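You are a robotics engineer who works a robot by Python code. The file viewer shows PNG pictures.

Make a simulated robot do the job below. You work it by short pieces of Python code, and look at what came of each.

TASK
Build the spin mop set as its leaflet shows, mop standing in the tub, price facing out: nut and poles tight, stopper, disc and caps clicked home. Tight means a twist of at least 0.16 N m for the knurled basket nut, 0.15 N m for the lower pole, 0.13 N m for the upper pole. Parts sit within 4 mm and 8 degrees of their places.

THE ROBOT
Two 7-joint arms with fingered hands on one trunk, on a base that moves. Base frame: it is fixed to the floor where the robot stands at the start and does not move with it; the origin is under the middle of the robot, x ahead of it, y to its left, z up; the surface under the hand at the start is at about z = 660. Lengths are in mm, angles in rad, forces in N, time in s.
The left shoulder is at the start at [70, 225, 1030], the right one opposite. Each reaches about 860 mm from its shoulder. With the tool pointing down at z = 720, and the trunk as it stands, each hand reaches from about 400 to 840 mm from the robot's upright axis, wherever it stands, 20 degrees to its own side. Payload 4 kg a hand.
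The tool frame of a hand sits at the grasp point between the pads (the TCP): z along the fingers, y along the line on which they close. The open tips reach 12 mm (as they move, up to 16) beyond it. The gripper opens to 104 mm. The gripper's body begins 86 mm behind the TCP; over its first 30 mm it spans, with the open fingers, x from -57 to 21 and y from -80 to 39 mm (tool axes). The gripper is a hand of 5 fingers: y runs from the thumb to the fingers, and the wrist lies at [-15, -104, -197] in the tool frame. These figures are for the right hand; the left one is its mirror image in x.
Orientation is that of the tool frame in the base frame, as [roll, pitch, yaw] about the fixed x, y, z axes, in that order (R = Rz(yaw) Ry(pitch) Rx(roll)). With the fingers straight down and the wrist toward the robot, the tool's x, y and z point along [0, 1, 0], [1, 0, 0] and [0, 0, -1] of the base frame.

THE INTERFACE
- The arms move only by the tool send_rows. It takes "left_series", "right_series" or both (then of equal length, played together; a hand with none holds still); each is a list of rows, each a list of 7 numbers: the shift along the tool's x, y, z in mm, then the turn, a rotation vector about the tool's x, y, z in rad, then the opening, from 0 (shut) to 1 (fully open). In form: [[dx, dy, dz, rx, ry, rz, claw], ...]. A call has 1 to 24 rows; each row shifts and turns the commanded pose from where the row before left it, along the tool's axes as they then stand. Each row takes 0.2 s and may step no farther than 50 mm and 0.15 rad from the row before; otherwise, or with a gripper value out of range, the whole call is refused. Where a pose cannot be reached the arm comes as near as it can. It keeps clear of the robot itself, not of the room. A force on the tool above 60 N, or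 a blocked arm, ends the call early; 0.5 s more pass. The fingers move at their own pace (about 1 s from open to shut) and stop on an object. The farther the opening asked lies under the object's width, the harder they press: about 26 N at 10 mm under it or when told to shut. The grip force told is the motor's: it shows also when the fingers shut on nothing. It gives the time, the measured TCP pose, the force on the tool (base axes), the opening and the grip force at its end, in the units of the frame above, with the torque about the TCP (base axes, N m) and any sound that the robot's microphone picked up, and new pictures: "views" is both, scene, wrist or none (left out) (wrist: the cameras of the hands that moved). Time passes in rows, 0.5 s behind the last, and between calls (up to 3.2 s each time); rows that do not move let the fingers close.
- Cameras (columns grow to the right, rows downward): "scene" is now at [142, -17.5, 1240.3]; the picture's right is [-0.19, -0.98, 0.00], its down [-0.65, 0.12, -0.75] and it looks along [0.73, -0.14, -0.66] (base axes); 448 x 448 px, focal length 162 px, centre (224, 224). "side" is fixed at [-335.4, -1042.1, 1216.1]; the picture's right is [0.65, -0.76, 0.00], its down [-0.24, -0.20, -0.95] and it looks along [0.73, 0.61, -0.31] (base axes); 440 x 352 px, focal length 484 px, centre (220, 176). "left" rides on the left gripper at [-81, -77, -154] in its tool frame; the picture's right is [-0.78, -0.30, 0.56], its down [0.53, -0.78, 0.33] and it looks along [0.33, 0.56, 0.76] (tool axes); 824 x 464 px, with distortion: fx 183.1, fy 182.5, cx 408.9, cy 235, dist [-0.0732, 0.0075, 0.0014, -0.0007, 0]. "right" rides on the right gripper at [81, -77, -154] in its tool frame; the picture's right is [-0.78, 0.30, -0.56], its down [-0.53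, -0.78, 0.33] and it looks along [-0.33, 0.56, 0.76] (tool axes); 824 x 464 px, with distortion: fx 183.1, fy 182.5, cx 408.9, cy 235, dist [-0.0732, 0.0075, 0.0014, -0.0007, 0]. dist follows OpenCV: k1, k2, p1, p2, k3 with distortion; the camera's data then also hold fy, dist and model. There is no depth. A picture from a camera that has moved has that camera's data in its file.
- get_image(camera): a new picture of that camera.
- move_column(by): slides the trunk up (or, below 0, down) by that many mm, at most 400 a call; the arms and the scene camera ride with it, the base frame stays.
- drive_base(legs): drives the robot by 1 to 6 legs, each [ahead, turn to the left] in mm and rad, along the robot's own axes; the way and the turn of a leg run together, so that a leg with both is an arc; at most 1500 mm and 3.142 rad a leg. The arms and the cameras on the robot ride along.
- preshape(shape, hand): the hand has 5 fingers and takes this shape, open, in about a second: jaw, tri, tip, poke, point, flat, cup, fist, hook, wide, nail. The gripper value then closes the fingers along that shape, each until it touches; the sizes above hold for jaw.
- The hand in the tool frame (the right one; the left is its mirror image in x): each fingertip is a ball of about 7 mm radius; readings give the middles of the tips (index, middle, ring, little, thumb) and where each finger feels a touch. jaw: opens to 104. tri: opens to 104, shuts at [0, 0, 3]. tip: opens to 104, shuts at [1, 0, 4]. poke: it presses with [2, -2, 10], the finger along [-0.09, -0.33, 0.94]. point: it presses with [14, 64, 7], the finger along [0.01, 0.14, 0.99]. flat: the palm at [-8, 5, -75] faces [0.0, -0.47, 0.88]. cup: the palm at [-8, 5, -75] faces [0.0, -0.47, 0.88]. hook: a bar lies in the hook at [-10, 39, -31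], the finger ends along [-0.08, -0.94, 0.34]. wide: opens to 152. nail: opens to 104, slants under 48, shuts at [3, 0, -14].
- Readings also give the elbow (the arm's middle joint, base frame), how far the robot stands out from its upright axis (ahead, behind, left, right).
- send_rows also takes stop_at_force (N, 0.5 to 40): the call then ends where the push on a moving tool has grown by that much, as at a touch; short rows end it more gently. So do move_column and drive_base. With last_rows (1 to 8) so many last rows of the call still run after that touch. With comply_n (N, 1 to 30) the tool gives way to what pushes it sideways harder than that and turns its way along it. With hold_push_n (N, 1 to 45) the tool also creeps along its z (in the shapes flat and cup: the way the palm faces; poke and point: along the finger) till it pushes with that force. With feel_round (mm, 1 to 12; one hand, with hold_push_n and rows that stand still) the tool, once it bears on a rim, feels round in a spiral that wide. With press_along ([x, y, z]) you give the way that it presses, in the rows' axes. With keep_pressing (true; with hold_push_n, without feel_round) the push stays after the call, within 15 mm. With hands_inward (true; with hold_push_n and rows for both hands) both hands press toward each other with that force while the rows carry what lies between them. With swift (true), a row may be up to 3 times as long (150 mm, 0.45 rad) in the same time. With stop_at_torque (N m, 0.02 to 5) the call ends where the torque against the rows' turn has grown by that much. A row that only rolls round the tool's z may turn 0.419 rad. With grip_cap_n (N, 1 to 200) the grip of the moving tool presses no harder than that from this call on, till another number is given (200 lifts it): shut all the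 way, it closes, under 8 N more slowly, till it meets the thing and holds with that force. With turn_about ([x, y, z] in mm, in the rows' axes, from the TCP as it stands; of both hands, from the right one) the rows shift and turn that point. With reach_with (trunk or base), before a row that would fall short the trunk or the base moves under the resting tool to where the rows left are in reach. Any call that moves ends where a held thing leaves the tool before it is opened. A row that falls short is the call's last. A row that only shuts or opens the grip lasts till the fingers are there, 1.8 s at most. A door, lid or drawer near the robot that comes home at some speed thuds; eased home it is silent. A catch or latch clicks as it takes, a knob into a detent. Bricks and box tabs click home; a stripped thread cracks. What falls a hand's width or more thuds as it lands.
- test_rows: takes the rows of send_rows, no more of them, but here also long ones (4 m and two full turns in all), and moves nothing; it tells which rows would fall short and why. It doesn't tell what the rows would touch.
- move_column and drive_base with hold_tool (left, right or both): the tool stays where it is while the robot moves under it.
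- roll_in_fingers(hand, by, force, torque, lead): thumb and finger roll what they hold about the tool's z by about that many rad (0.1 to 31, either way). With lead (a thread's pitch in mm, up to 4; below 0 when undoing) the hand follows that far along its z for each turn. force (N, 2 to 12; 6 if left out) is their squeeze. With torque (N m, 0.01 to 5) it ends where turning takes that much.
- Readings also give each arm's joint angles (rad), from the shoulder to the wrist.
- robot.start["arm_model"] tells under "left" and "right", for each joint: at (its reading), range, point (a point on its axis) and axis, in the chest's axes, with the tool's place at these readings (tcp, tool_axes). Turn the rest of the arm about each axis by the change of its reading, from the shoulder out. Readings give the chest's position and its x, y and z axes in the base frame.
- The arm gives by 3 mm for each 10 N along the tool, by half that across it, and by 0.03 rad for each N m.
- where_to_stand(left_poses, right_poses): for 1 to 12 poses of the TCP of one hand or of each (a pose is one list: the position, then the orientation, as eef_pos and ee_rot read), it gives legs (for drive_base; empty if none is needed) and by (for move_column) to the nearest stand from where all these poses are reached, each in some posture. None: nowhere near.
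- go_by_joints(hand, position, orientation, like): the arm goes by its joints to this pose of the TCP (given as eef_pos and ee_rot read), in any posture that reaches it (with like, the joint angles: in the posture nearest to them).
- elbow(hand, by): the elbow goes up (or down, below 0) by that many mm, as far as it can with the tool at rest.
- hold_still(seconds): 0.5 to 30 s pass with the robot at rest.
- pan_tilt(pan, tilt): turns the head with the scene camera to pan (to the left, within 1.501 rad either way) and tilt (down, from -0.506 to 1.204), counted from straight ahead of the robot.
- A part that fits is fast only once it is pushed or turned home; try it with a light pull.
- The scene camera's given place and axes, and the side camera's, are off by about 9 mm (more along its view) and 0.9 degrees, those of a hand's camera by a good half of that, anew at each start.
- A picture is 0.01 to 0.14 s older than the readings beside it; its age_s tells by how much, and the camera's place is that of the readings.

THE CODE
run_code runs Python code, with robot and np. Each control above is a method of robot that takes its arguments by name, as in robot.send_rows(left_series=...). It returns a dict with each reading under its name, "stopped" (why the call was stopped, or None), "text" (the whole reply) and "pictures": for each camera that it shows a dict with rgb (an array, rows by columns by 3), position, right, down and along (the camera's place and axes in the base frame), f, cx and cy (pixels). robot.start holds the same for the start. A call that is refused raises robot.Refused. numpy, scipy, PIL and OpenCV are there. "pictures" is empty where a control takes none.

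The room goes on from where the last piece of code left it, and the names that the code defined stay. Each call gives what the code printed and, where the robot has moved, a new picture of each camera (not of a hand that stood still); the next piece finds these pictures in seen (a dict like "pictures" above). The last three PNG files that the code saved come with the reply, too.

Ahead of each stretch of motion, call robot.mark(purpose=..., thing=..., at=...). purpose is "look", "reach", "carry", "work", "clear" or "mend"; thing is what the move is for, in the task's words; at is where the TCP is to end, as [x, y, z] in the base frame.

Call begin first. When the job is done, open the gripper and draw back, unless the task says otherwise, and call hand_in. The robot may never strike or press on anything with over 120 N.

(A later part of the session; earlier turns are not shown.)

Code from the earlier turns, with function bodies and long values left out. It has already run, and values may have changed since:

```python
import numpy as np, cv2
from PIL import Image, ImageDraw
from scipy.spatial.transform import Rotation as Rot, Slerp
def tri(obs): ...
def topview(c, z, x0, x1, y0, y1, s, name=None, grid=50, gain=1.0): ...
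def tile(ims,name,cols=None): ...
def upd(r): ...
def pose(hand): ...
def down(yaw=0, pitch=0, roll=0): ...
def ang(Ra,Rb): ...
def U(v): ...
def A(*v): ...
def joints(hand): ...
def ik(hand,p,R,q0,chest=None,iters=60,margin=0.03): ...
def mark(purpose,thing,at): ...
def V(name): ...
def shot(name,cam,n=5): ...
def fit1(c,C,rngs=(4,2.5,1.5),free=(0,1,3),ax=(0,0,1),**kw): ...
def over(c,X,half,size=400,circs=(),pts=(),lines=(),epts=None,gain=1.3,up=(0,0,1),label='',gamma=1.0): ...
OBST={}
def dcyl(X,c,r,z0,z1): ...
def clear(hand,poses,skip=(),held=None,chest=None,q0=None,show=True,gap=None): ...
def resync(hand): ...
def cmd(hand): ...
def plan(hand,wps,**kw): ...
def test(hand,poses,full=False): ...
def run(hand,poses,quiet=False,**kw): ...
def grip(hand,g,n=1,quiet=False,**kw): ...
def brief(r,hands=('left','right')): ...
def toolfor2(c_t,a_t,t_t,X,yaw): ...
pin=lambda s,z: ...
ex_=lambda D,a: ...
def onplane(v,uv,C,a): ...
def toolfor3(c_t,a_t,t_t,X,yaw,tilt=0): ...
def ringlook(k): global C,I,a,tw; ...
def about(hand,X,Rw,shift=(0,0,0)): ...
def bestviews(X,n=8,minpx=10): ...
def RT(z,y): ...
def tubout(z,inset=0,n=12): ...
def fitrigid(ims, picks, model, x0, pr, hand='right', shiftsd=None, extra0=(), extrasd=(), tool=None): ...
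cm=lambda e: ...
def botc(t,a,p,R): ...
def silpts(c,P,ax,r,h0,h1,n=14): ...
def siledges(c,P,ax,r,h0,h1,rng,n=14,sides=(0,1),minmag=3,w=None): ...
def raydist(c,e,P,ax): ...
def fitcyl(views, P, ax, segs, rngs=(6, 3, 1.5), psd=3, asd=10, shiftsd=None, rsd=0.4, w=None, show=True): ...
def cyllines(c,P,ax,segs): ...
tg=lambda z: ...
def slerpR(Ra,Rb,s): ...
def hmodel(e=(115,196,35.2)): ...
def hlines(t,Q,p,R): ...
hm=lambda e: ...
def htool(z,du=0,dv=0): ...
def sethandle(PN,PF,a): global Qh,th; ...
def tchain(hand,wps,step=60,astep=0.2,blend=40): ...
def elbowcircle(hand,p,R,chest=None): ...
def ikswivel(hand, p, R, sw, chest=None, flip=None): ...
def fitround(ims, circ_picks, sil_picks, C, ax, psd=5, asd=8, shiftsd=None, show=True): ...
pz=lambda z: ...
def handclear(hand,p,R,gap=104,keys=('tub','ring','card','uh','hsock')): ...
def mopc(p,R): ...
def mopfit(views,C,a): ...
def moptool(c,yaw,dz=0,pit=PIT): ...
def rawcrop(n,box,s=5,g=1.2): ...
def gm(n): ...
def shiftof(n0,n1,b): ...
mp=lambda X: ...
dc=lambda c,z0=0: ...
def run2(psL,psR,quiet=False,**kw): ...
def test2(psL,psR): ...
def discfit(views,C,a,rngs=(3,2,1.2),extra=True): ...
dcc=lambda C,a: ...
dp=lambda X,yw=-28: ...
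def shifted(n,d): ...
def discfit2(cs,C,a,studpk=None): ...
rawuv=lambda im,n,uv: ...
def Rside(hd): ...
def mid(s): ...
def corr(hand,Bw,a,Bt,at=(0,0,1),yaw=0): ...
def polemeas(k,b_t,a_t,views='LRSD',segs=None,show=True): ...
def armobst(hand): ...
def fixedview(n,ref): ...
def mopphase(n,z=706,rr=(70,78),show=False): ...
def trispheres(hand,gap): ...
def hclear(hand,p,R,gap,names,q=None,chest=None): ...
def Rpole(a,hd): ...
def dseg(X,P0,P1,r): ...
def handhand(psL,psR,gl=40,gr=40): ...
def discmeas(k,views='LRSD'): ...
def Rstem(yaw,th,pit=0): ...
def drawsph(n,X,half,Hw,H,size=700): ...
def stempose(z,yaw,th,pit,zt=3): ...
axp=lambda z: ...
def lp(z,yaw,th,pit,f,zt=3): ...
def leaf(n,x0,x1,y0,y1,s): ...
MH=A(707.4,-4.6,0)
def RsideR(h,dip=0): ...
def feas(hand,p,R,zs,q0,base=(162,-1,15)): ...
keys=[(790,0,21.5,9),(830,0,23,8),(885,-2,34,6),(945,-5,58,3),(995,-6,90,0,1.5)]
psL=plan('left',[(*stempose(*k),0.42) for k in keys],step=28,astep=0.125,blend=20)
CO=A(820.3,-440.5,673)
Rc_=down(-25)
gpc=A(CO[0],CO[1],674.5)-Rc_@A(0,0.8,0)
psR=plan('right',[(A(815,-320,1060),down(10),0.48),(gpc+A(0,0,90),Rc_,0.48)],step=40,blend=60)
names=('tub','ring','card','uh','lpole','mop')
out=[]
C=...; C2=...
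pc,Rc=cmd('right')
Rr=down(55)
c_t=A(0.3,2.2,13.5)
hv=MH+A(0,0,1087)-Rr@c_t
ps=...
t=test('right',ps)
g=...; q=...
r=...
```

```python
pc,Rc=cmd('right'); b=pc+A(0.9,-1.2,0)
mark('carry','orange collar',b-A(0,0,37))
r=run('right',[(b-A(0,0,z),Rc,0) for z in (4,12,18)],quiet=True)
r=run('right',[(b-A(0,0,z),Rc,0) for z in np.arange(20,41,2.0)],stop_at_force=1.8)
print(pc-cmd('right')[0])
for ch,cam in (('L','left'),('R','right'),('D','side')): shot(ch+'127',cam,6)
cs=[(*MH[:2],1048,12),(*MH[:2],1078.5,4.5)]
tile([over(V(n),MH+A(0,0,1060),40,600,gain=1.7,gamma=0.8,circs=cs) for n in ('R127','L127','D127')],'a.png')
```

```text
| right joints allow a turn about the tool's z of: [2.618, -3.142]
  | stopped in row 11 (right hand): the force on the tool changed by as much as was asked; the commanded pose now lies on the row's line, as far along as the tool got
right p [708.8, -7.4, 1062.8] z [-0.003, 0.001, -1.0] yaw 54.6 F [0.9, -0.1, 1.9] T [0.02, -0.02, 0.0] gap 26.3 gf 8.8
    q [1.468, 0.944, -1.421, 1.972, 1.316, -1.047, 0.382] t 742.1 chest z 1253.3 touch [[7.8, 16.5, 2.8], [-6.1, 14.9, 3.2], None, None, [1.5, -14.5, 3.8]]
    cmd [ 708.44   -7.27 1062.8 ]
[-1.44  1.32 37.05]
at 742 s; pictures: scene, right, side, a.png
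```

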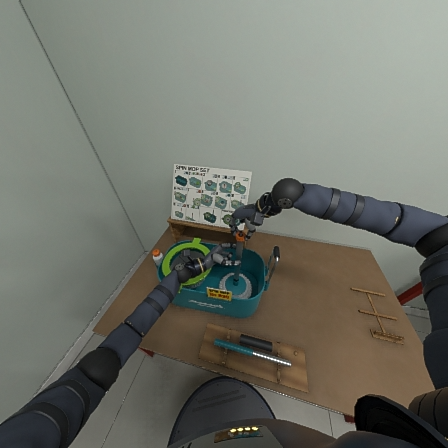

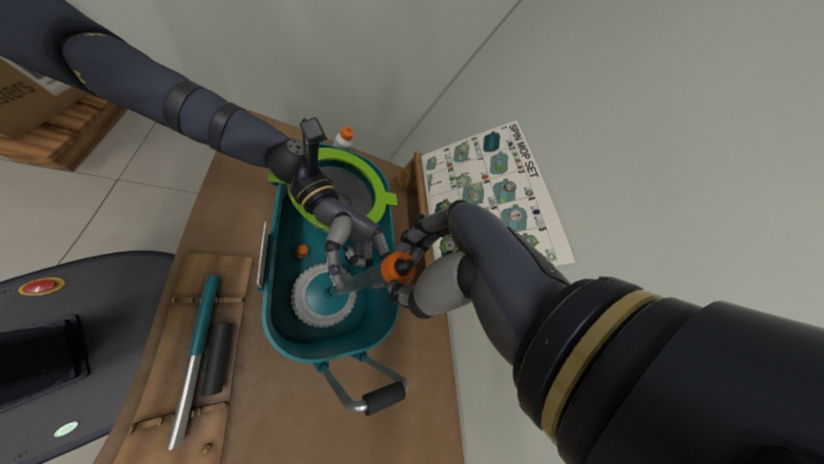

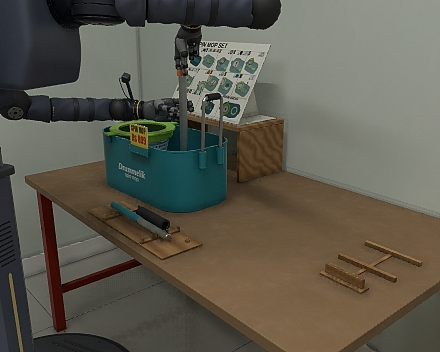

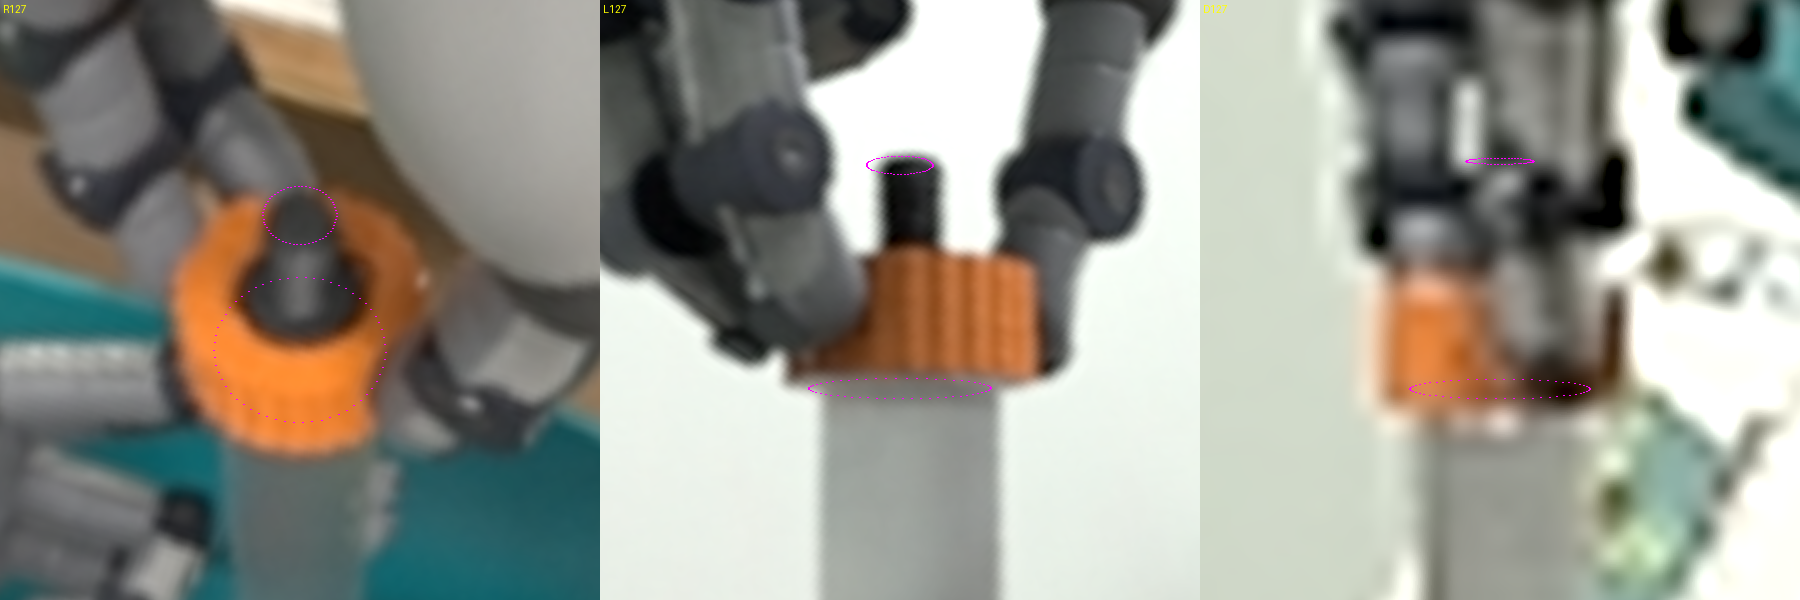

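```python
shot('S127','scene',6)
UT=A(480.4,71.6,681.5); US=A(435.6,-212.6,681.5); uu=U(US-UT)
vs=['R123','R126','R127','R120','S127','D127']
Qu,au=fitcyl(vs,UT+uu*140+A(-3,0,0),uu,[(10.5,-130,-50),(9,90,140)],rngs=(5,3,1.5),psd=4,asd=2)
Qt,at_=fitcyl(vs,A(488.2,-91,680),uu,[(15.5,-55,55)],rngs=(4,3,1.5),psd=4,asd=2)
UT2=Qu-au*140
def tv(n):
    im=topview(V(n),682,380,540,-240,110,4,None,gain=1.6); d=ImageDraw.Draw(im)
    f=lambda P:((110-P[1])*4,(540-P[0])*4)
    for s in (0,75,149,288):
        P=UT2+au*s; nn=A(-au[1],au[0],0); d.line([f(P-nn*14),f(P+nn*14)],fill=(255,0,255))
    for s in (-62.5,62.5):
        P=Qt+at_*s; d.line([f(P-nn*18),f(P+nn*18)],fill=(255,0,255))
    return im
tile([tv('R126'),tv('R120')],'a.png',1)
```

```text
cyl [457.1  -66.93 680.26] [-0.168, -0.986, -0.007] sd [1.29 1.54 0.09 0.1 ] shifts [[0.2, -0.0, -0.0, 0.3], [-0.3, 0.1, 0.1, 0.2], [0.5, -0.1, -0.1, 0.2], [-0.2, 0.0, 0.1, 0.2], [-1.0, 0.2, -0.2, -0.1], [-0.1, 0.0, -0.2, -0.4]] {('R123', 0): (28, 0.15), ('R123', 1): (14, 0.11), ('R126', 0): (28, 0.13), ('R126', 1): (14, 0.07), ('R127', 0): (28, 0.16), ('R127', 1): (15, 0.05), ('R120', 0): (28, 0.16), ('R120', 1): (16, 0.06), ('S127', 0): (28, 0.1), ('S127', 1): (8, 0.1), ('D127', 0): (22, 0.24), ('D127', 1): (24, 0.24)}
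cyl [490.38 -91.34 682.41] [-0.159, -0.987, -0.01] sd [1.36 1.45 0.34 0.34] shifts [[-0.3, 0.1, 0.2, 0.7], [0.3, -0.1, 0.1, 1.2], [-0.3, 0.0, 0.1, 0.1], [0.6, -0.1, 0.1, 1.7], [-3.1, 0.5, -0.7, 0.0], [-1.3, 0.2, -2.3, -0.7]] {('R123', 0): (28, 0.19), ('R126', 0): (23, 0.33), ('R127', 0): (15, 0.28), ('R120', 0): (25, 0.22), ('S127', 0): (24, 0.09), ('D127', 0): (28, 0.09)}
at 742 s; pictures: a.png
```

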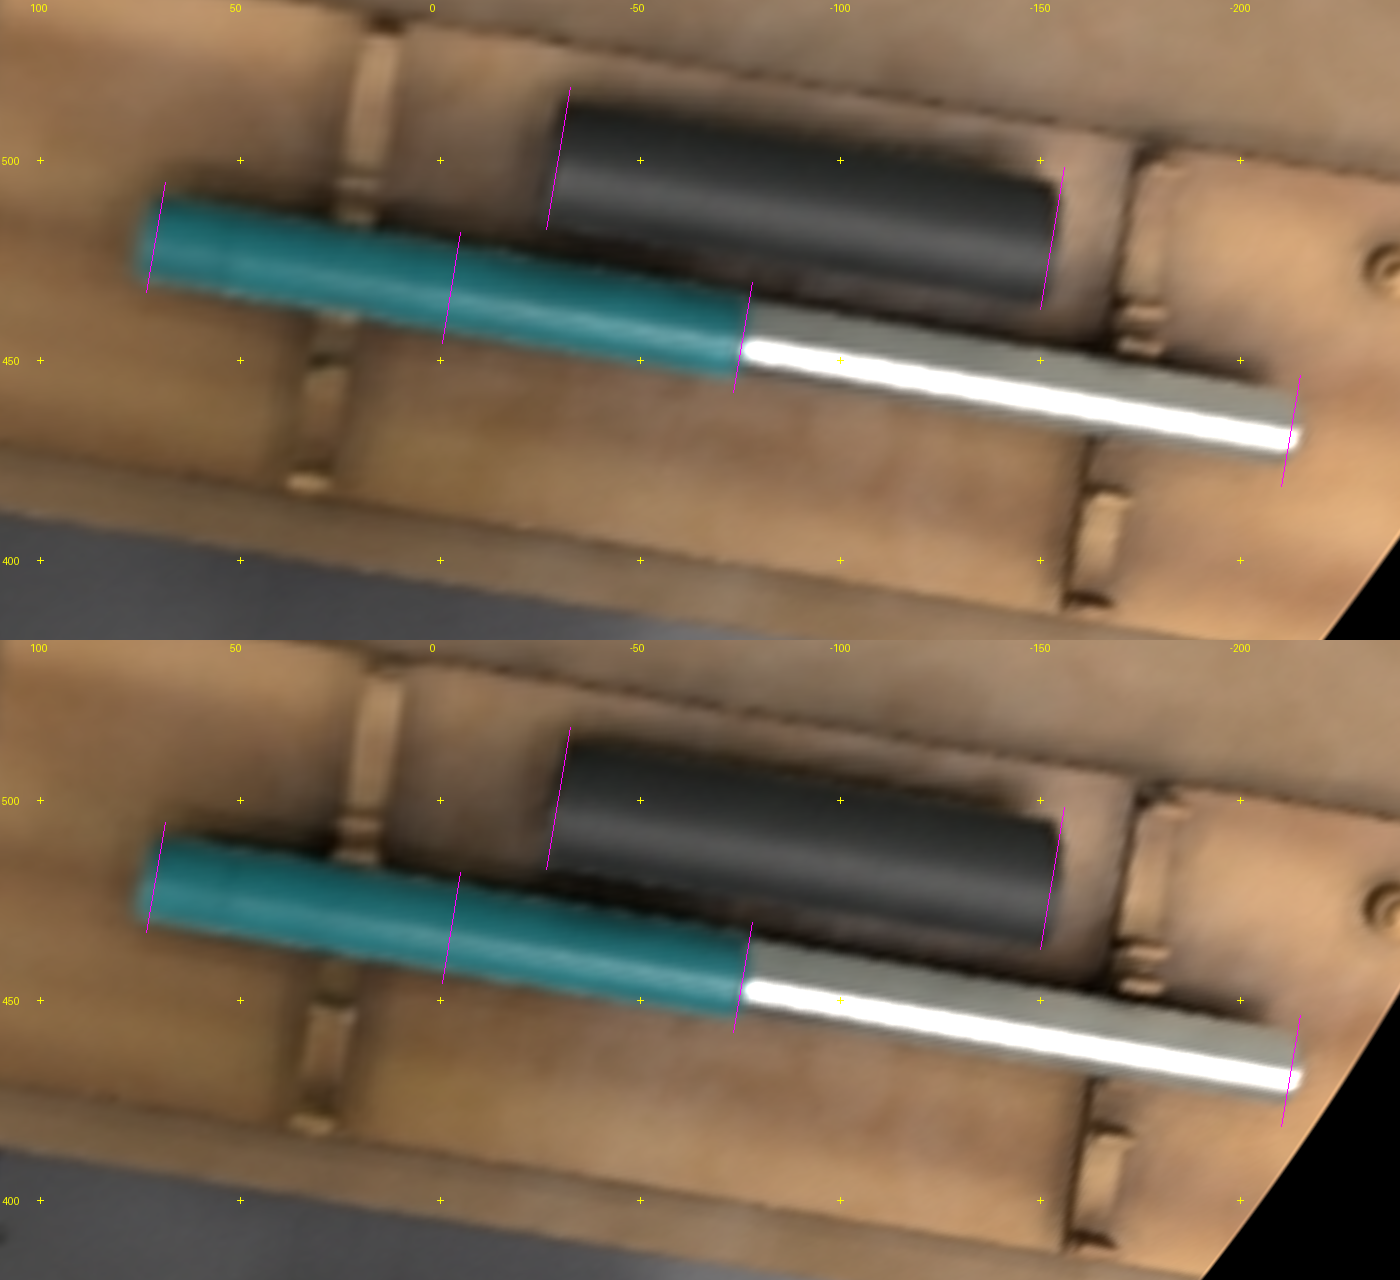

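```python
UG=UT2+au*76; UG[2]=681.0; Rl=down(-9.7); gu=UG-Rl@A(0,0,2.5); print(UG,gu)
pr,Rr=cmd('right'); pl,Rl0=cmd('left')
mark('clear','orange collar',A(795,-150,1130))
r=grip('right',0.45,1,quiet=True)
psR=plan('right',[(pr+A(0,0,50),Rr,0.45),(A(795,-150,1130),down(35),0.45)],step=35,blend=20)
psL=plan('left',[(pl-Rl0[:,2]*50+A(0,0,15),Rl0,0.42),(A(630,50,1010),slerpR(Rl0,Rl,0.3),0.4),(A(520,15,950),slerpR(Rl0,Rl,0.65),0.37),(gu+A(0,0,110),Rl,0.33),(gu+A(0,0,40),Rl,0.33)],step=40,astep=0.125,blend=35)
clear('left',psL); clear('right',psR); print(min(handhand(psL,psR))); t=test2(psL,psR); print(t,len(psL))
if t.startswith('every'):
    mark('reach','upper pole',gu)
    r=run2(psL,psR)
    for ch,cam in (('L','left'),('R','right'),('S','scene'),('D','side')): shot(ch+'128',cam,6)
    Qu2,au2=fitcyl(['L128','R128'],UG,au,{'L128':[(10.5,25,65),(9,110,205),(10.5,-72,-45)],'R128':[(9,110,205)]},rngs=(4,2.5,1.5),psd=2,asd=1)
    p,R=pose('left'); print(R.T@(Qu2-p))
    sgu=[(10.5,-2,149),(9,149,289)]
    tile([over(V('L128'),UG+au*60,120,700,gain=1.7,lines=cyllines(V('L128'),UT2,au,sgu)),over(V('R128'),MH+A(0,0,1060),40,700,gain=1.7)],'a.png')
```

```text
[467.83  -3.84 681.  ] [467.83  -3.84 683.5 ]
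n 17 ikerr 0.2 margin 0.29 qend [ 0.62  0.21 -1.82  1.76 -0.1  -1.31  1.47] | hand-lpole 11@0#0, hand-poles 18@16#0, hand-card 20@11#27, hand-ring 42@0#51, arm-ring 47@0#14, hand-tub 50@12#27, hand-table 52@16#0, arm-tub 53@0#14
n 8 ikerr 0.0 margin 0.54 qend [ 1.58  1.15 -1.35  1.76  1.44 -1.17  0.29] | hand-lpole 9@0#0
93
every row is in reach 17
  | left joints allow a turn about the tool's z of: [1.396, -1.047]
  | right joints allow a turn about the tool's z of: [3.142, -2.443]
left p [465.3, -5.1, 726.1] z [-0.002, 0.001, -1.0] yaw -9.6 F [0.8, -0.5, -0.9] T [-0.01, 0.01, 0.0] gap 33.9 gf 0.0
    q [0.6, 0.208, -1.798, 1.772, -0.103, -1.323, 1.45] t 747.6 chest z 1253.4
right p [792.8, -148.5, 1130.9] z [0.004, 0.002, -1.0] yaw 35.0 F [0.9, 1.2, -0.4] T [0.0, 0.03, -0.02] gap 47.9 gf 0.0
    q [1.578, 1.152, -1.347, 1.77, 1.442, -1.171, 0.291] t 747.6 chest z 1253.4
    cmd [466.56  -4.47 724.81] [ 794.7  -149.87 1130.16]
cyl [468.05  -3.86 679.71] [-0.169, -0.986, -0.011] sd [1.11 0.8  0.28 0.11] shifts [[-0.1, 0.0, -0.0, -0.0], [0.1, -0.0, -0.1, -1.4]] {('L128', 0): (28, 0.06), ('L128', 1): (27, 0.06), ('R128', 0): (28, 0.09)}
[ 1.63  2.62 46.38]
at 748 s; pictures: scene, right, left, side, a.png
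```

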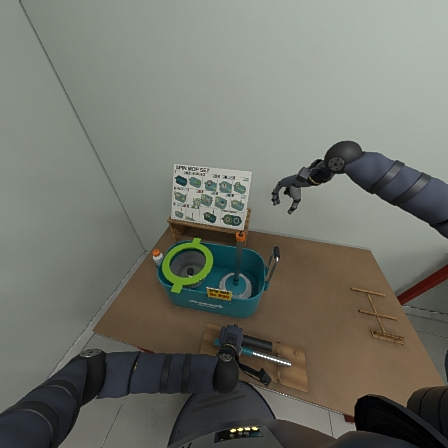

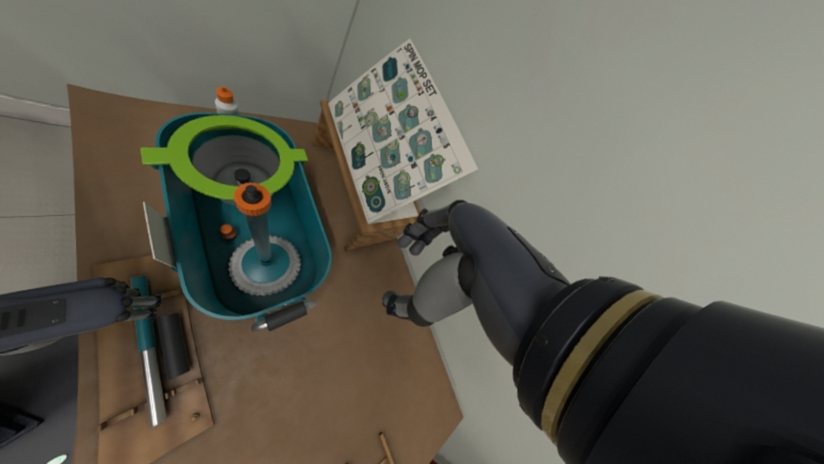

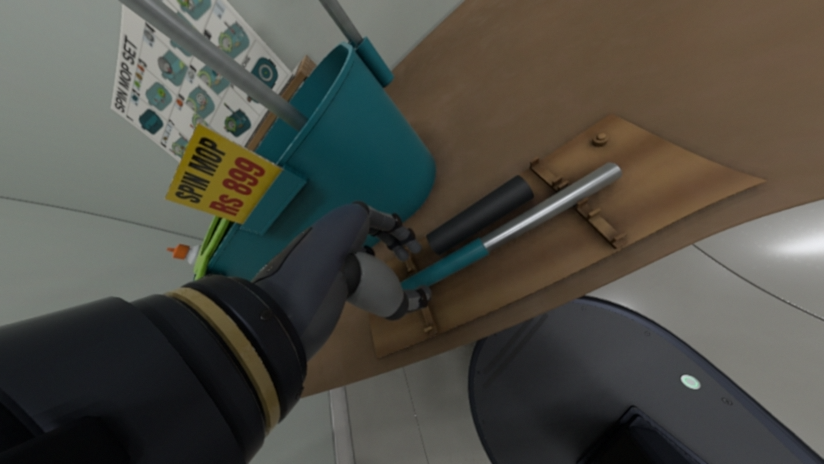

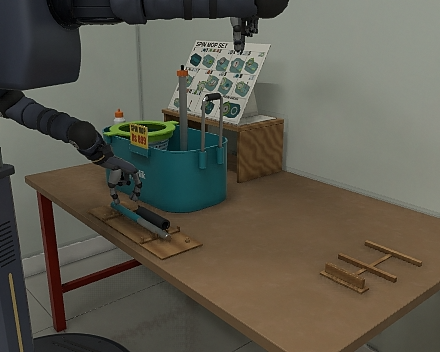

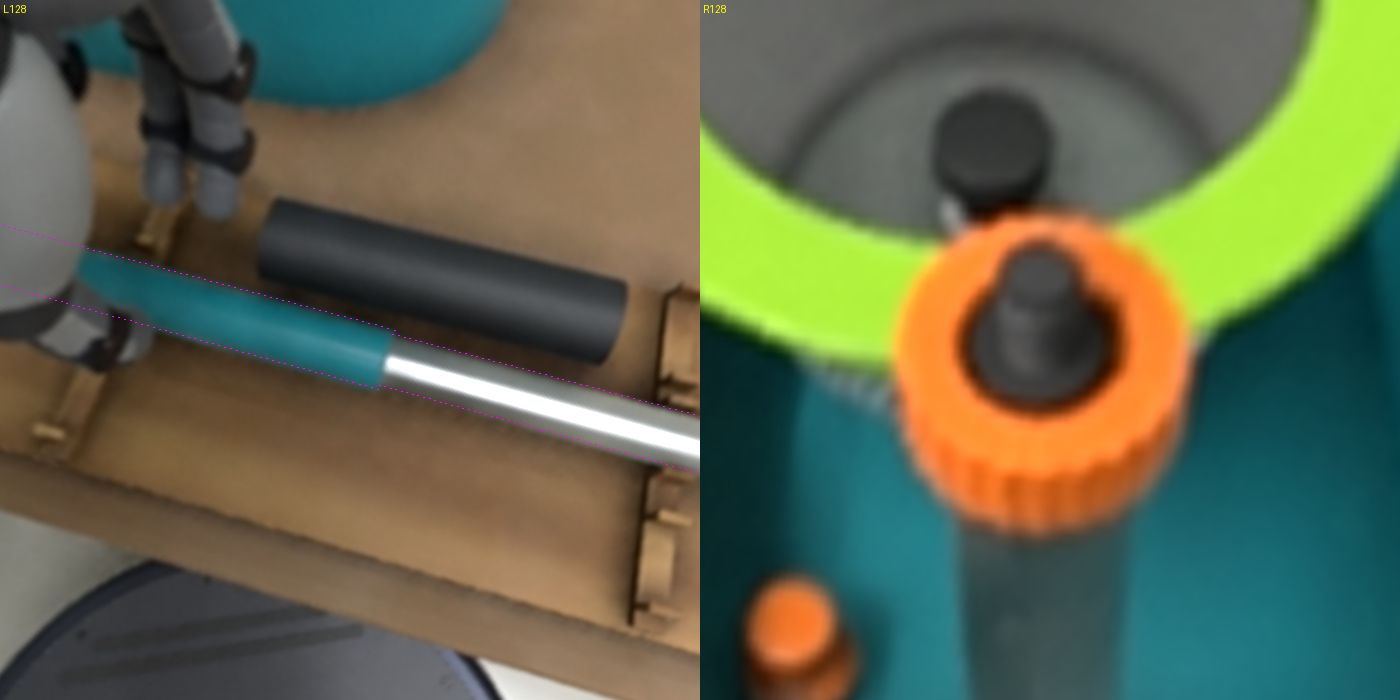

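```python
pc,Rc=cmd('left'); tp=pc+Rc@A(1.5,2.0,43.3); print(tp)
mark('reach','upper pole',tp)
r=run('left',[(pc+Rc@A(1,1.5,14),Rc,0.32),(pc+Rc@A(1.5,2,28),Rc,0.31)],quiet=True)
r=run('left',plan('left',[(tp,Rc,0.31)],n=2),stop_at_force=4)
if not r['stopped']:
    r=grip('left',0,1); print(r['left_fingertips'])
shot('L129','left',6)
p,R=pose('left')
tile([over(V('L129'),UG+au*60,120,700,gain=1.7,lines=cyllines(V('L129'),UT2,au,sgu))],'a.png')
```

```text
[468.67  -3.31 681.51]
  | left joints allow a turn about the tool's z of: [1.396, -1.047]
left p [469.0, -3.7, 682.3] z [-0.0, 0.001, -1.0] yaw -9.4 F [0.3, -0.5, -0.4] T [-0.01, 0.01, -0.01] gap 31.3 gf 0.1
    q [0.562, 0.192, -1.82, 1.621, -0.152, -1.201, 1.494] t 749.5 chest z 1253.5
    cmd [468.81  -3.47 681.77]
  | left joints allow a turn about the tool's z of: [1.396, -1.047]
left p [469.1, -3.6, 681.9] z [-0.002, 0.003, -1.0] yaw -9.4 F [-0.4, 0.2, 1.1] T [0.07, 0.02, -0.05] gap 10.4 gf 26.0
    q [0.562, 0.192, -1.82, 1.62, -0.15, -1.201, 1.494] t 751.0 chest z 1253.4 mean force [0.07, -0.13, 0.19] touch [[-9.0, 13.7, -19.5], None, [28.5, 6.4, -33.6], None, None]
    cmd [468.89  -3.5  681.81]
[[-8.3, 7.3, 2.3], [8.8, 4.4, -1.5], [25.3, -7.4, -60.0], [36.0, -8.5, -66.7], [-1.0, 1.2, -3.0]]
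at 751 s; pictures: scene, left, side, a.png
```

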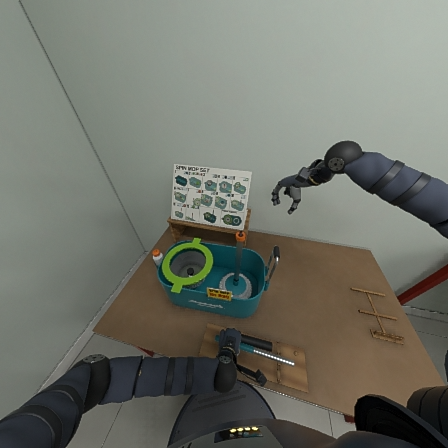

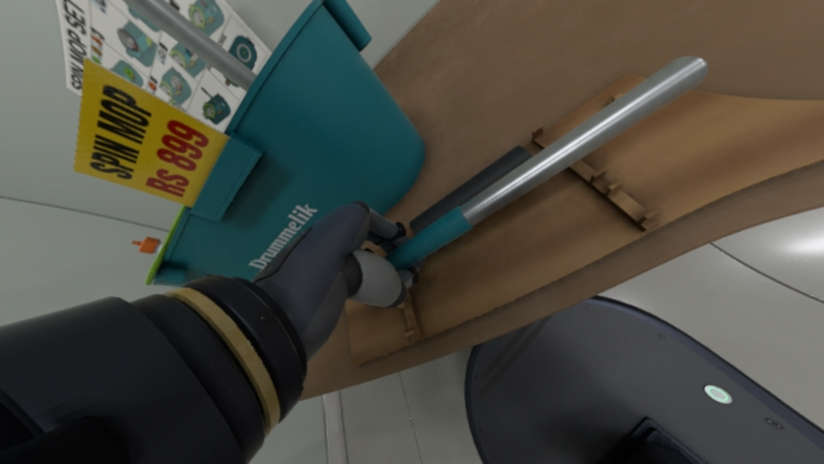

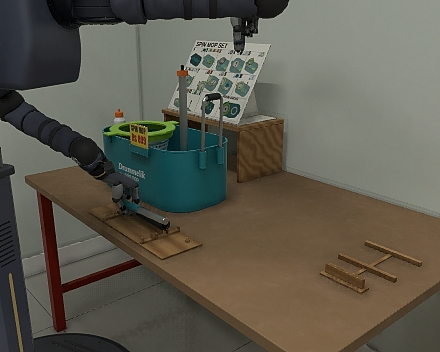

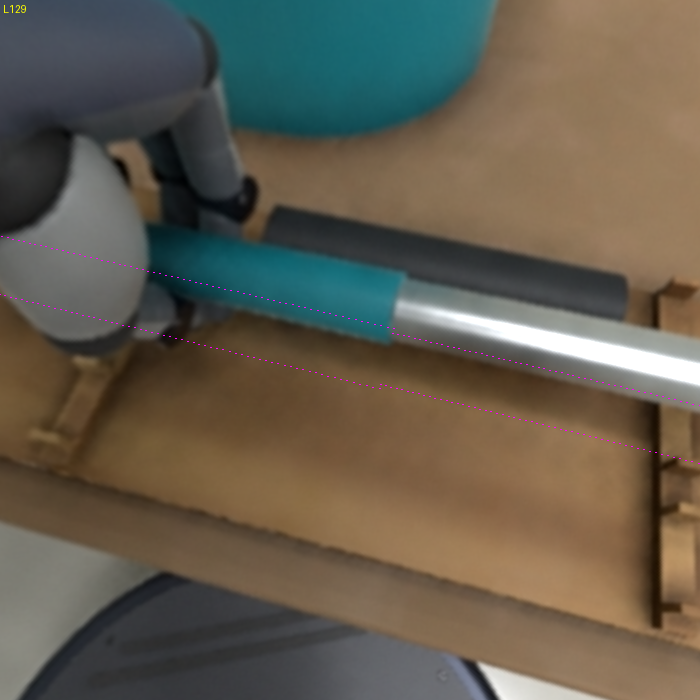

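```python
for ch,cam in (('R','right'),('S','scene'),('D','side')): shot(ch+'129',cam,6)
p,R=pose('left'); P0=p+R@A(0,3,-20)
Q4,a4=fitcyl(['L129','R129','S129','D129'],P0,U(au+A(0,0,0.03)),{'L129':[(10.5,25,65),(9,85,205)],'R129':[(9,85,205),(10.5,35,65)],'S129':[(9,85,205)],'D129':[(9,100,205)]},rngs=(8,5,2.5,1.5),psd=6,asd=4)
print(R.T@(Q4-p),R.T@a4)
for s in (-76,-26,0,175,212): print(s,Q4+a4*s, UG+au*s)
tile([over(V(n),UG+au*70,160,600,gain=1.7,lines=cyllines(V(n),Q4-a4*76,a4,sgu)) for n in ('L129','R129','D129')],'a.png')
```

```text
cyl [470.1   -3.61 710.63] [-0.154, -0.988, -0.025] sd [0.92 0.78 0.15 0.11] shifts [[-0.1, 0.0, -0.0, 0.2], [-0.1, 0.0, 0.1, -0.0], [-0.7, 0.1, -0.3, -0.4], [1.9, -0.4, 2.5, -0.1]] {('L129', 0): (24, 0.09), ('L129', 1): (22, 0.2), ('R129', 0): (12, 0.68), ('R129', 1): (23, 0.54), ('S129', 0): (24, 0.28), ('D129', 0): (25, 0.51)}
[  0.24   0.91 -28.73] [-1.    0.01  0.02]
-76 [481.77  71.46 712.53] [480.58  71.08 681.51]
-26 [474.09  22.07 711.28] [472.2   21.79 681.17]
0 [470.1   -3.61 710.63] [467.83  -3.84 681.  ]
175 [ 443.22 -176.48  706.25] [ 438.47 -176.35  679.83]
212 [ 437.54 -213.03  705.33] [ 432.27 -212.83  679.59]
at 751 s; pictures: a.png
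```

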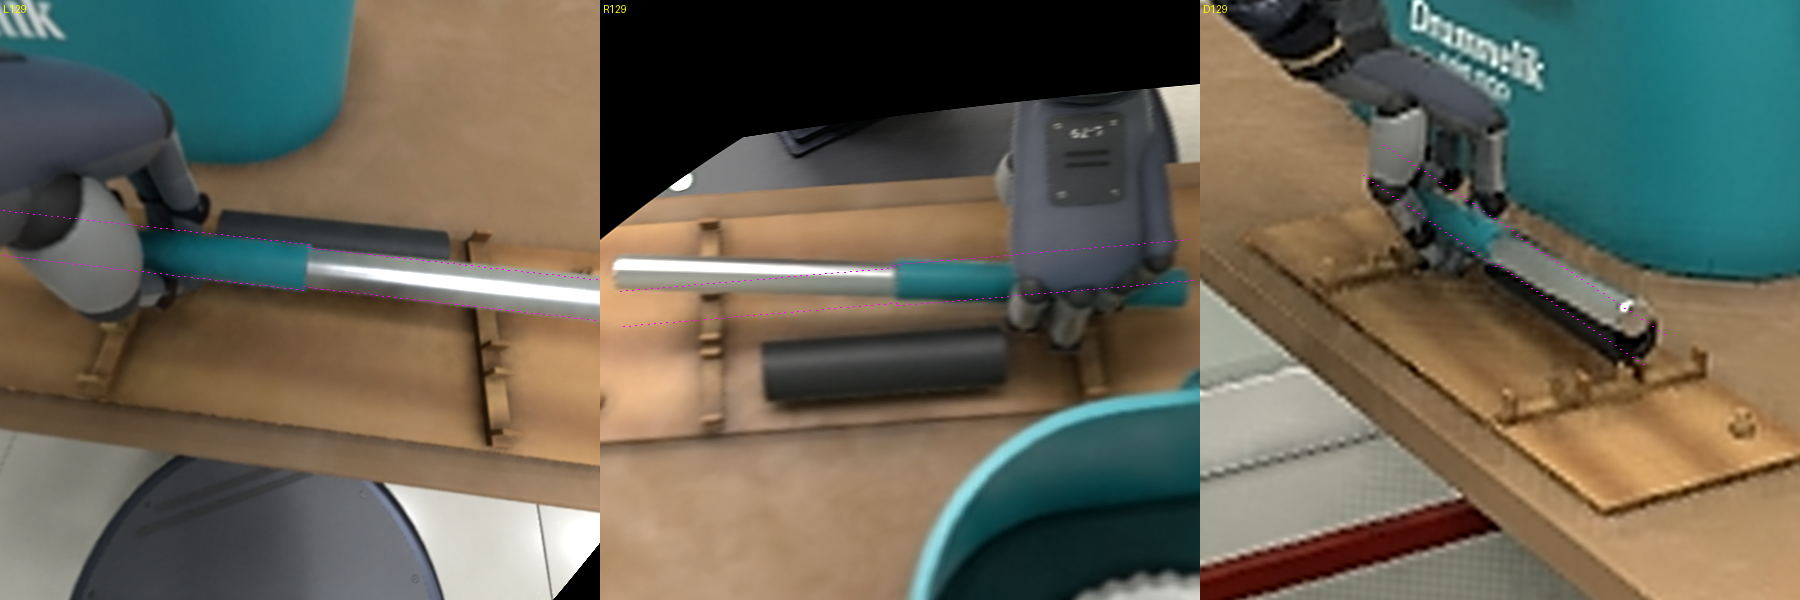

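```python
ims=[over(V(n),UG+au*70,160,600,gain=1.7) for n in ('L129','R129','D129')]
E,e=tri([(V('L129'),(702,67)),(ims[1].v,(17,275)),(ims[2].v,(435,318))]); print(E,e)
J,e=tri([(ims[0].v,(309,268)),(ims[1].v,(297,281)),(ims[2].v,(297,245))]); print(J,e)
a0=U(E-J); P0=J-a0*73
Q4,a4=fitcyl(['L129','R129','S129','D129'],P0,a0,{'L129':[(10.5,25,65),(9,85,205)],'R129':[(9,85,205),(10.5,35,65)],'S129':[(9,85,205)],'D129':[(9,100,205)]},rngs=(4,2.5,1.5),psd=6,asd=4)
print(R.T@(Q4-p),R.T@a4)
for s in (-76,-26,0,175,212): print(s,Q4+a4*s, UG+au*s)
tile([over(V(n),UG+au*70,160,600,gain=1.7,lines=cyllines(V(n),Q4-a4*76,a4,sgu)) for n in ('L129','R129','D129')],'a.png')
```

```text
[ 425.16 -212.63  725.05] [12.917583444223299, 5.580900821371196, 1.0161898451432338]
[456.09 -74.94 712.1 ] [4.945468650002333, 3.542153079742502, 5.050187758853797]
cyl [472.47  -4.13 705.19] [-0.21, -0.974, 0.087] sd [0.68 0.96 0.11 0.11] shifts [[0.1, -0.0, 0.1, 0.1], [-0.1, 0.0, 0.0, -0.5], [0.2, -0.0, 0.1, 0.0], [-0.7, 0.0, -1.3, -0.5]] {('L129', 0): (25, 0.08), ('L129', 1): (28, 0.04), ('R129', 0): (19, 0.48), ('R129', 1): (28, 0.14), ('S129', 0): (12, 0.28), ('D129', 0): (26, 0.09)}
[  0.1    3.35 -23.3 ] [-0.99 -0.05 -0.09]
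-76 [488.45  69.87 698.61] [480.58  71.08 681.51]
-26 [477.94  21.18 702.94] [472.2   21.79 681.17]
0 [472.47  -4.13 705.19] [467.83  -3.84 681.  ]
175 [ 435.66 -174.55  720.35] [ 438.47 -176.35  679.83]
212 [ 427.88 -210.58  723.55] [ 432.27 -212.83  679.59]
at 751 s; pictures: a.png
```

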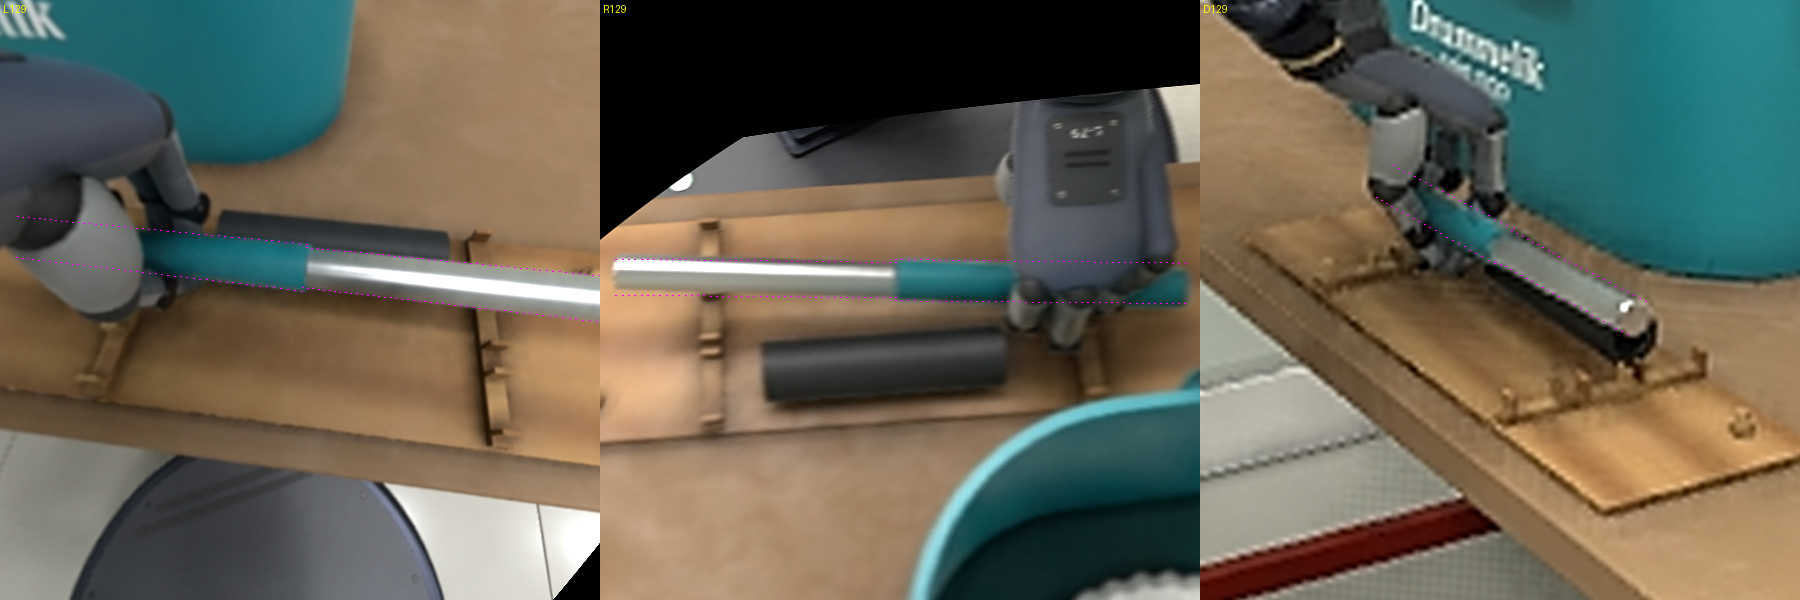

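```python
pc,Rc=cmd('left'); p,R=pose('left')
# bring the point 175 mm along the pole to just over its cradle
E175=Q4+a4*175; tgt=UG+au*175+A(0,0,3)
piv=Q4.copy(); newpiv=piv+A(-3.5,0.5,0.5)
v0=U(E175-piv); v1=U(tgt-newpiv); w=np.cross(v0,v1); D=Rot.from_rotvec(U(w)*np.arcsin(np.linalg.norm(w))).as_matrix(); print(np.degrees(np.arcsin(np.linalg.norm(w))))
pn=pc+(newpiv+D@(p-piv)-p); Rn=D@Rc; print(pn,[ (pn+Rn@A(*t))[2].round(1) for t in ((-9,7,11),(9,5,8),(0,0,8),(-9,23,11),(0,-23,12))])
ps=plan('left',[(pn,Rn,0)],n=4)
print(test('left',ps))
mark('mend','upper pole',pn)
r=run('left',ps,stop_at_force=4)
r=run('left',[(cmd('left')[0],cmd('left')[1],g) for g in (0.06,0.11,0.15,0.19,0.23,0.28)])
for ch,cam in (('L','left'),('R','right'),('S','scene'),('D','side')): shot(ch+'130',cam,6)
tile([over(V(n),UG+au*70,160,600,gain=1.7,lines=cyllines(V(n),UT2,au,sgu)) for n in ('L130','R130','D130')],'a.png')
```

```text
12.58241703699474
[466.26   1.8  682.81] [np.float64(670.2), np.float64(677.0), np.float64(675.0), np.float64(670.3), np.float64(670.9)]
every row is in reach
  | left joints allow a turn about the tool's z of: [1.396, -0.698]
left p [467.0, 2.0, 682.7] z [0.037, 0.212, -0.977] yaw -7.7 F [0.3, -0.5, 1.0] T [0.01, -0.01, -0.01] gap 2.6 gf 26.4
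    q [0.534, 0.084, -1.845, 1.546, -0.187, -1.433, 1.421] t 752.3 chest z 1253.5 touch [[-14.4, 13.7, -21.2], [11.5, 16.1, -16.0], [28.5, 8.1, -35.8], None, [-2.2, -5.2, -22.7]]
    cmd [466.44   1.86 682.78]
  | left joints allow a turn about the tool's z of: [1.396, -0.698]
left p [466.8, 1.9, 682.7] z [0.037, 0.214, -0.976] yaw -7.7 F [-0.4, -0.8, 0.0] T [-0.03, 0.0, -0.02] gap 27.4 gf 0.0
    q [0.532, 0.082, -1.847, 1.545, -0.187, -1.435, 1.419] t 754.9 chest z 1253.5 mean force [0.02, 0.02, -0.34]
    cmd [466.51   1.89 682.76]
at 755 s; pictures: scene, left, side, a.png
```

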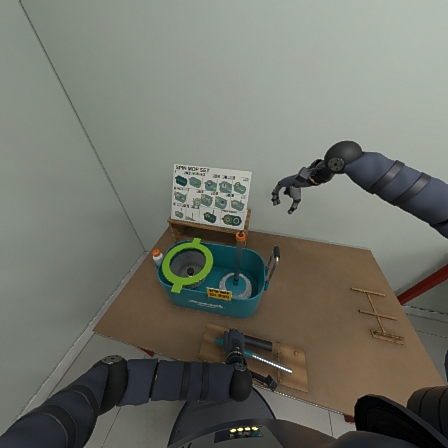

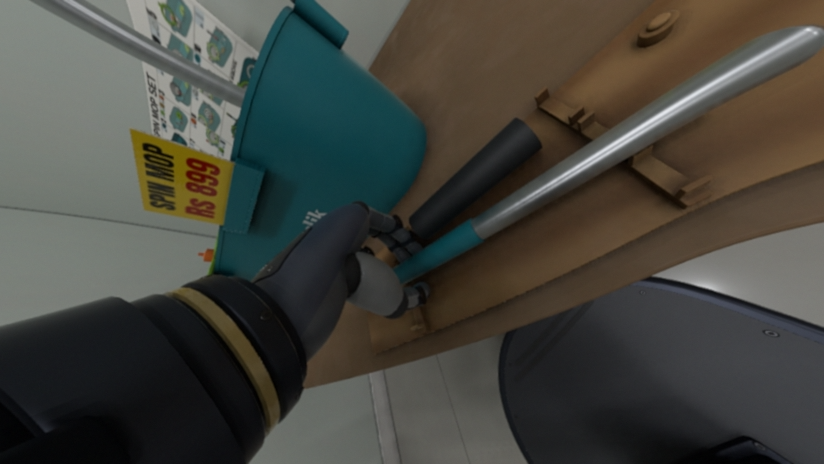

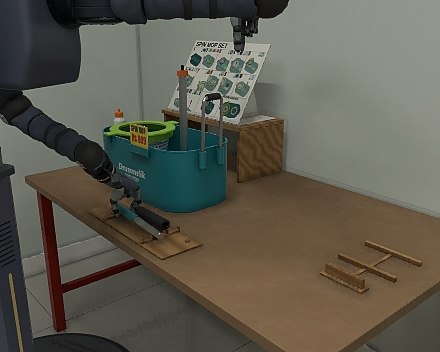

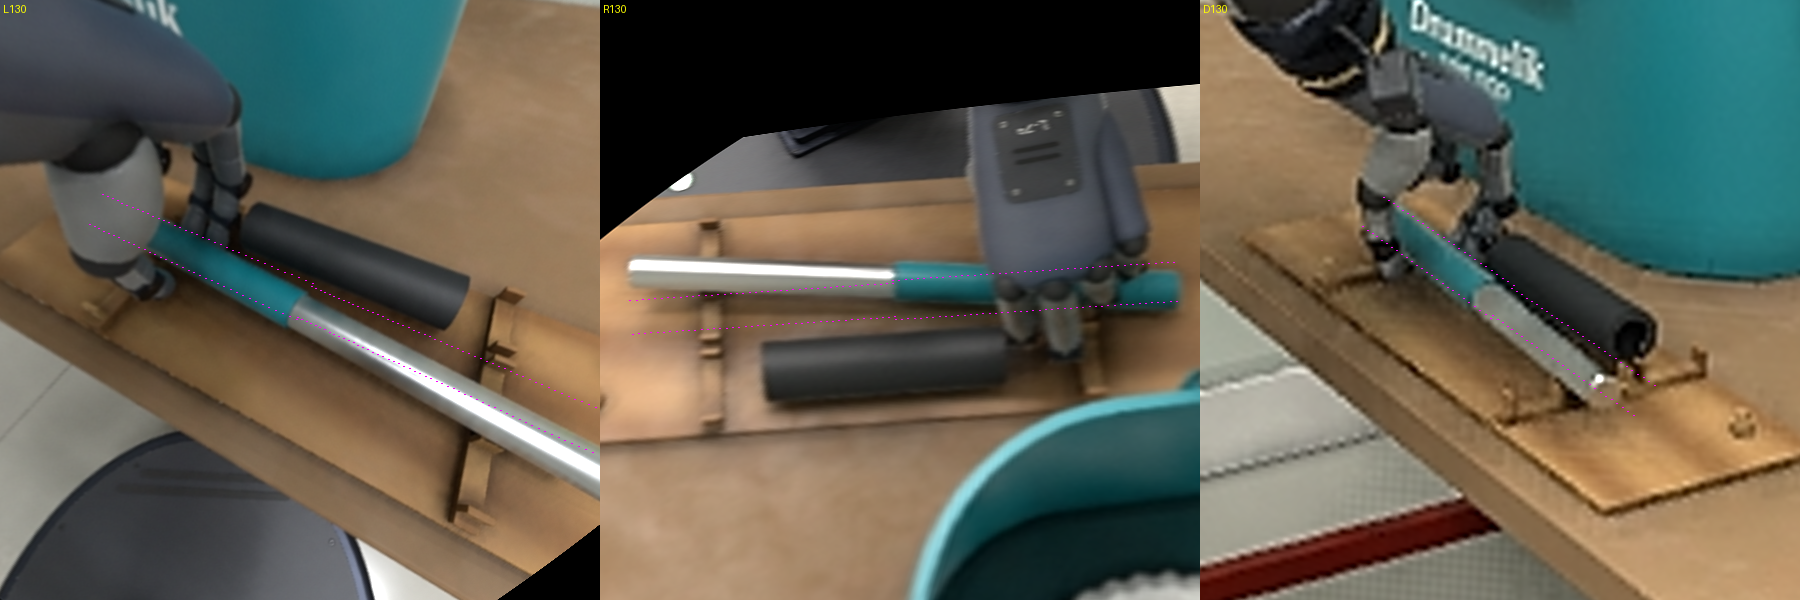

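```python
ims=[over(V(n),UG+au*70,160,600,gain=1.7) for n in ('L130','R130','D130')]
E,e=tri([(V('L130'),(818,38)),(ims[1].v,(31,275)),(ims[2].v,(403,391))]); print(E,e)
J,e=tri([(ims[0].v,(297,310)),(ims[1].v,(295,281)),(ims[2].v,(287,298))]); print(J,e)
a0=U(E-J); P0=J-a0*73
Q4,a4=fitcyl(['L130','R130','S130','D130'],P0,a0,{'L130':[(10.5,20,65),(9,85,195)],'R130':[(9,85,205),(10.5,35,65),(10.5,-72,-58)],'S130':[(9,95,205)],'D130':[(9,100,205)]},rngs=(4,2.5,1.5),psd=6,asd=4)
p,R=pose('left'); print(R.T@(Q4-p),R.T@a4)
for s in (-76,-26,0,175,212): print(s,Q4+a4*s, UG+au*s)
tile([over(V(n),UG+au*70,160,600,gain=1.7,lines=cyllines(V(n),Q4-a4*76,a4,sgu)) for n in ('L130','R130','D130')],'a.png')
```

```text
[ 409.37 -209.52  688.85] [32.32629744159711, 5.308797173142501, 1.9581195839614838]
[447.   -73.67 684.41] [1.4419250949276137, 1.2526276178441198, 0.5814991134599564]
cyl [465.58  -3.07 683.24] [-0.258, -0.966, 0.033] sd [0.57 1.1  0.04 0.1 ] shifts [[0.1, -0.0, 0.1, -0.0], [-0.1, 0.0, 0.0, 0.1], [-0.2, 0.1, -0.0, -0.0], [-1.0, 0.2, -1.1, -0.1]] {('L130', 0): (28, 0.07), ('L130', 1): (28, 0.05), ('R130', 0): (17, 0.14), ('R130', 1): (28, 0.2), ('R130', 2): (26, 0.15), ('S130', 0): (8, 0.08), ('D130', 0): (27, 0.08)}
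[-4.85 -0.54 -1.64] [-0.96 -0.13 -0.25]
-76 [485.2   70.31 680.75] [480.58  71.08 681.51]
-26 [472.29  22.04 682.39] [472.2   21.79 681.17]
0 [465.58  -3.07 683.24] [467.83  -3.84 681.  ]
175 [ 420.41 -172.04  688.99] [ 438.47 -176.35  679.83]
212 [ 410.86 -207.76  690.21] [ 432.27 -212.83  679.59]
at 755 s; pictures: a.png
```

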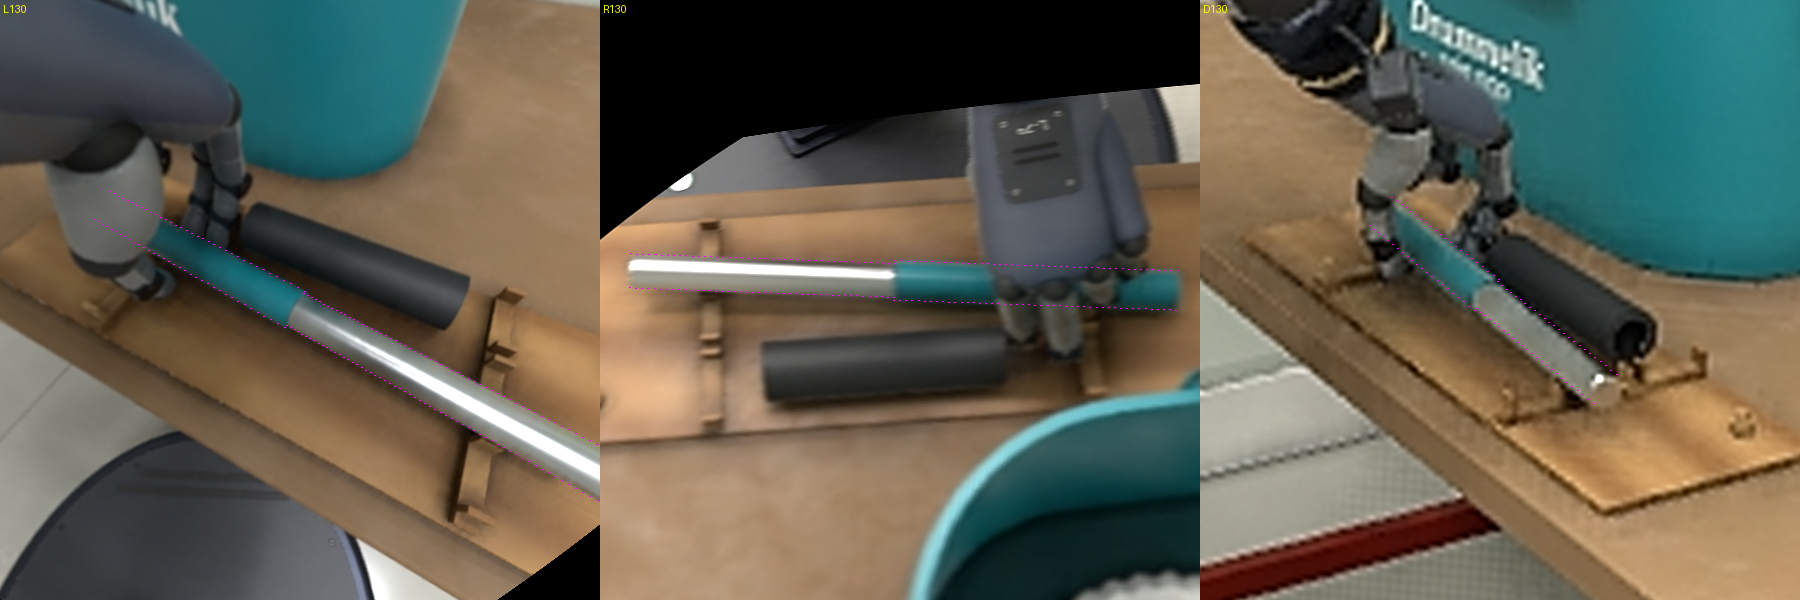

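```python
x=-a4; z=U(A(0,0,-1)-x*(-x[2])); Rg=np.array([x,np.cross(z,x),z]).T
p,R=pose('left'); pc,Rc=cmd('left'); tp=Q4+a4*1-Rg@A(0,0.0,4.3)+(pc-p); print(tp,np.degrees(ang(Rg,Rc)))
mark('mend','upper pole',tp)
r=run('left',plan('left',[(tp,Rg,0.29)],astep=0.1),quiet=True)
shot('L131','left',6); shot('R131','right',6); shot('D131','side',6)
Q5,a5=fitcyl(['L131','R131','D131'],Q4,a4,{'L131':[(10.5,20,65),(9,85,195)],'R131':[(9,85,205),(10.5,35,65),(10.5,-72,-58)],'D131':[(9,100,205)]},rngs=(3,2,1.5),psd=2,asd=1)
p,R=pose('left'); print(R.T@(Q5-p),R.T@a5, p, cmd('left')[0])
```

```text
[465.07  -3.91 687.64] 16.188253699836874
cyl [465.71  -3.11 683.16] [-0.259, -0.965, 0.033] sd [0.57 0.97 0.05 0.1 ] shifts [[0.1, -0.0, 0.1, 0.0], [-0.1, 0.0, 0.0, -0.0], [-1.0, 0.2, -1.1, -0.2]] {('L131', 0): (28, 0.05), ('L131', 1): (28, 0.04), ('R131', 0): (15, 0.09), ('R131', 1): (28, 0.25), ('R131', 2): (27, 0.3), ('D131', 0): (28, 0.08)}
[0.39 0.34 2.93] [-1.  0. -0.] [465.3  -3.3 686.1] [465.12  -3.79 687.35]
at 756 s; pictures: scene, left, side
```

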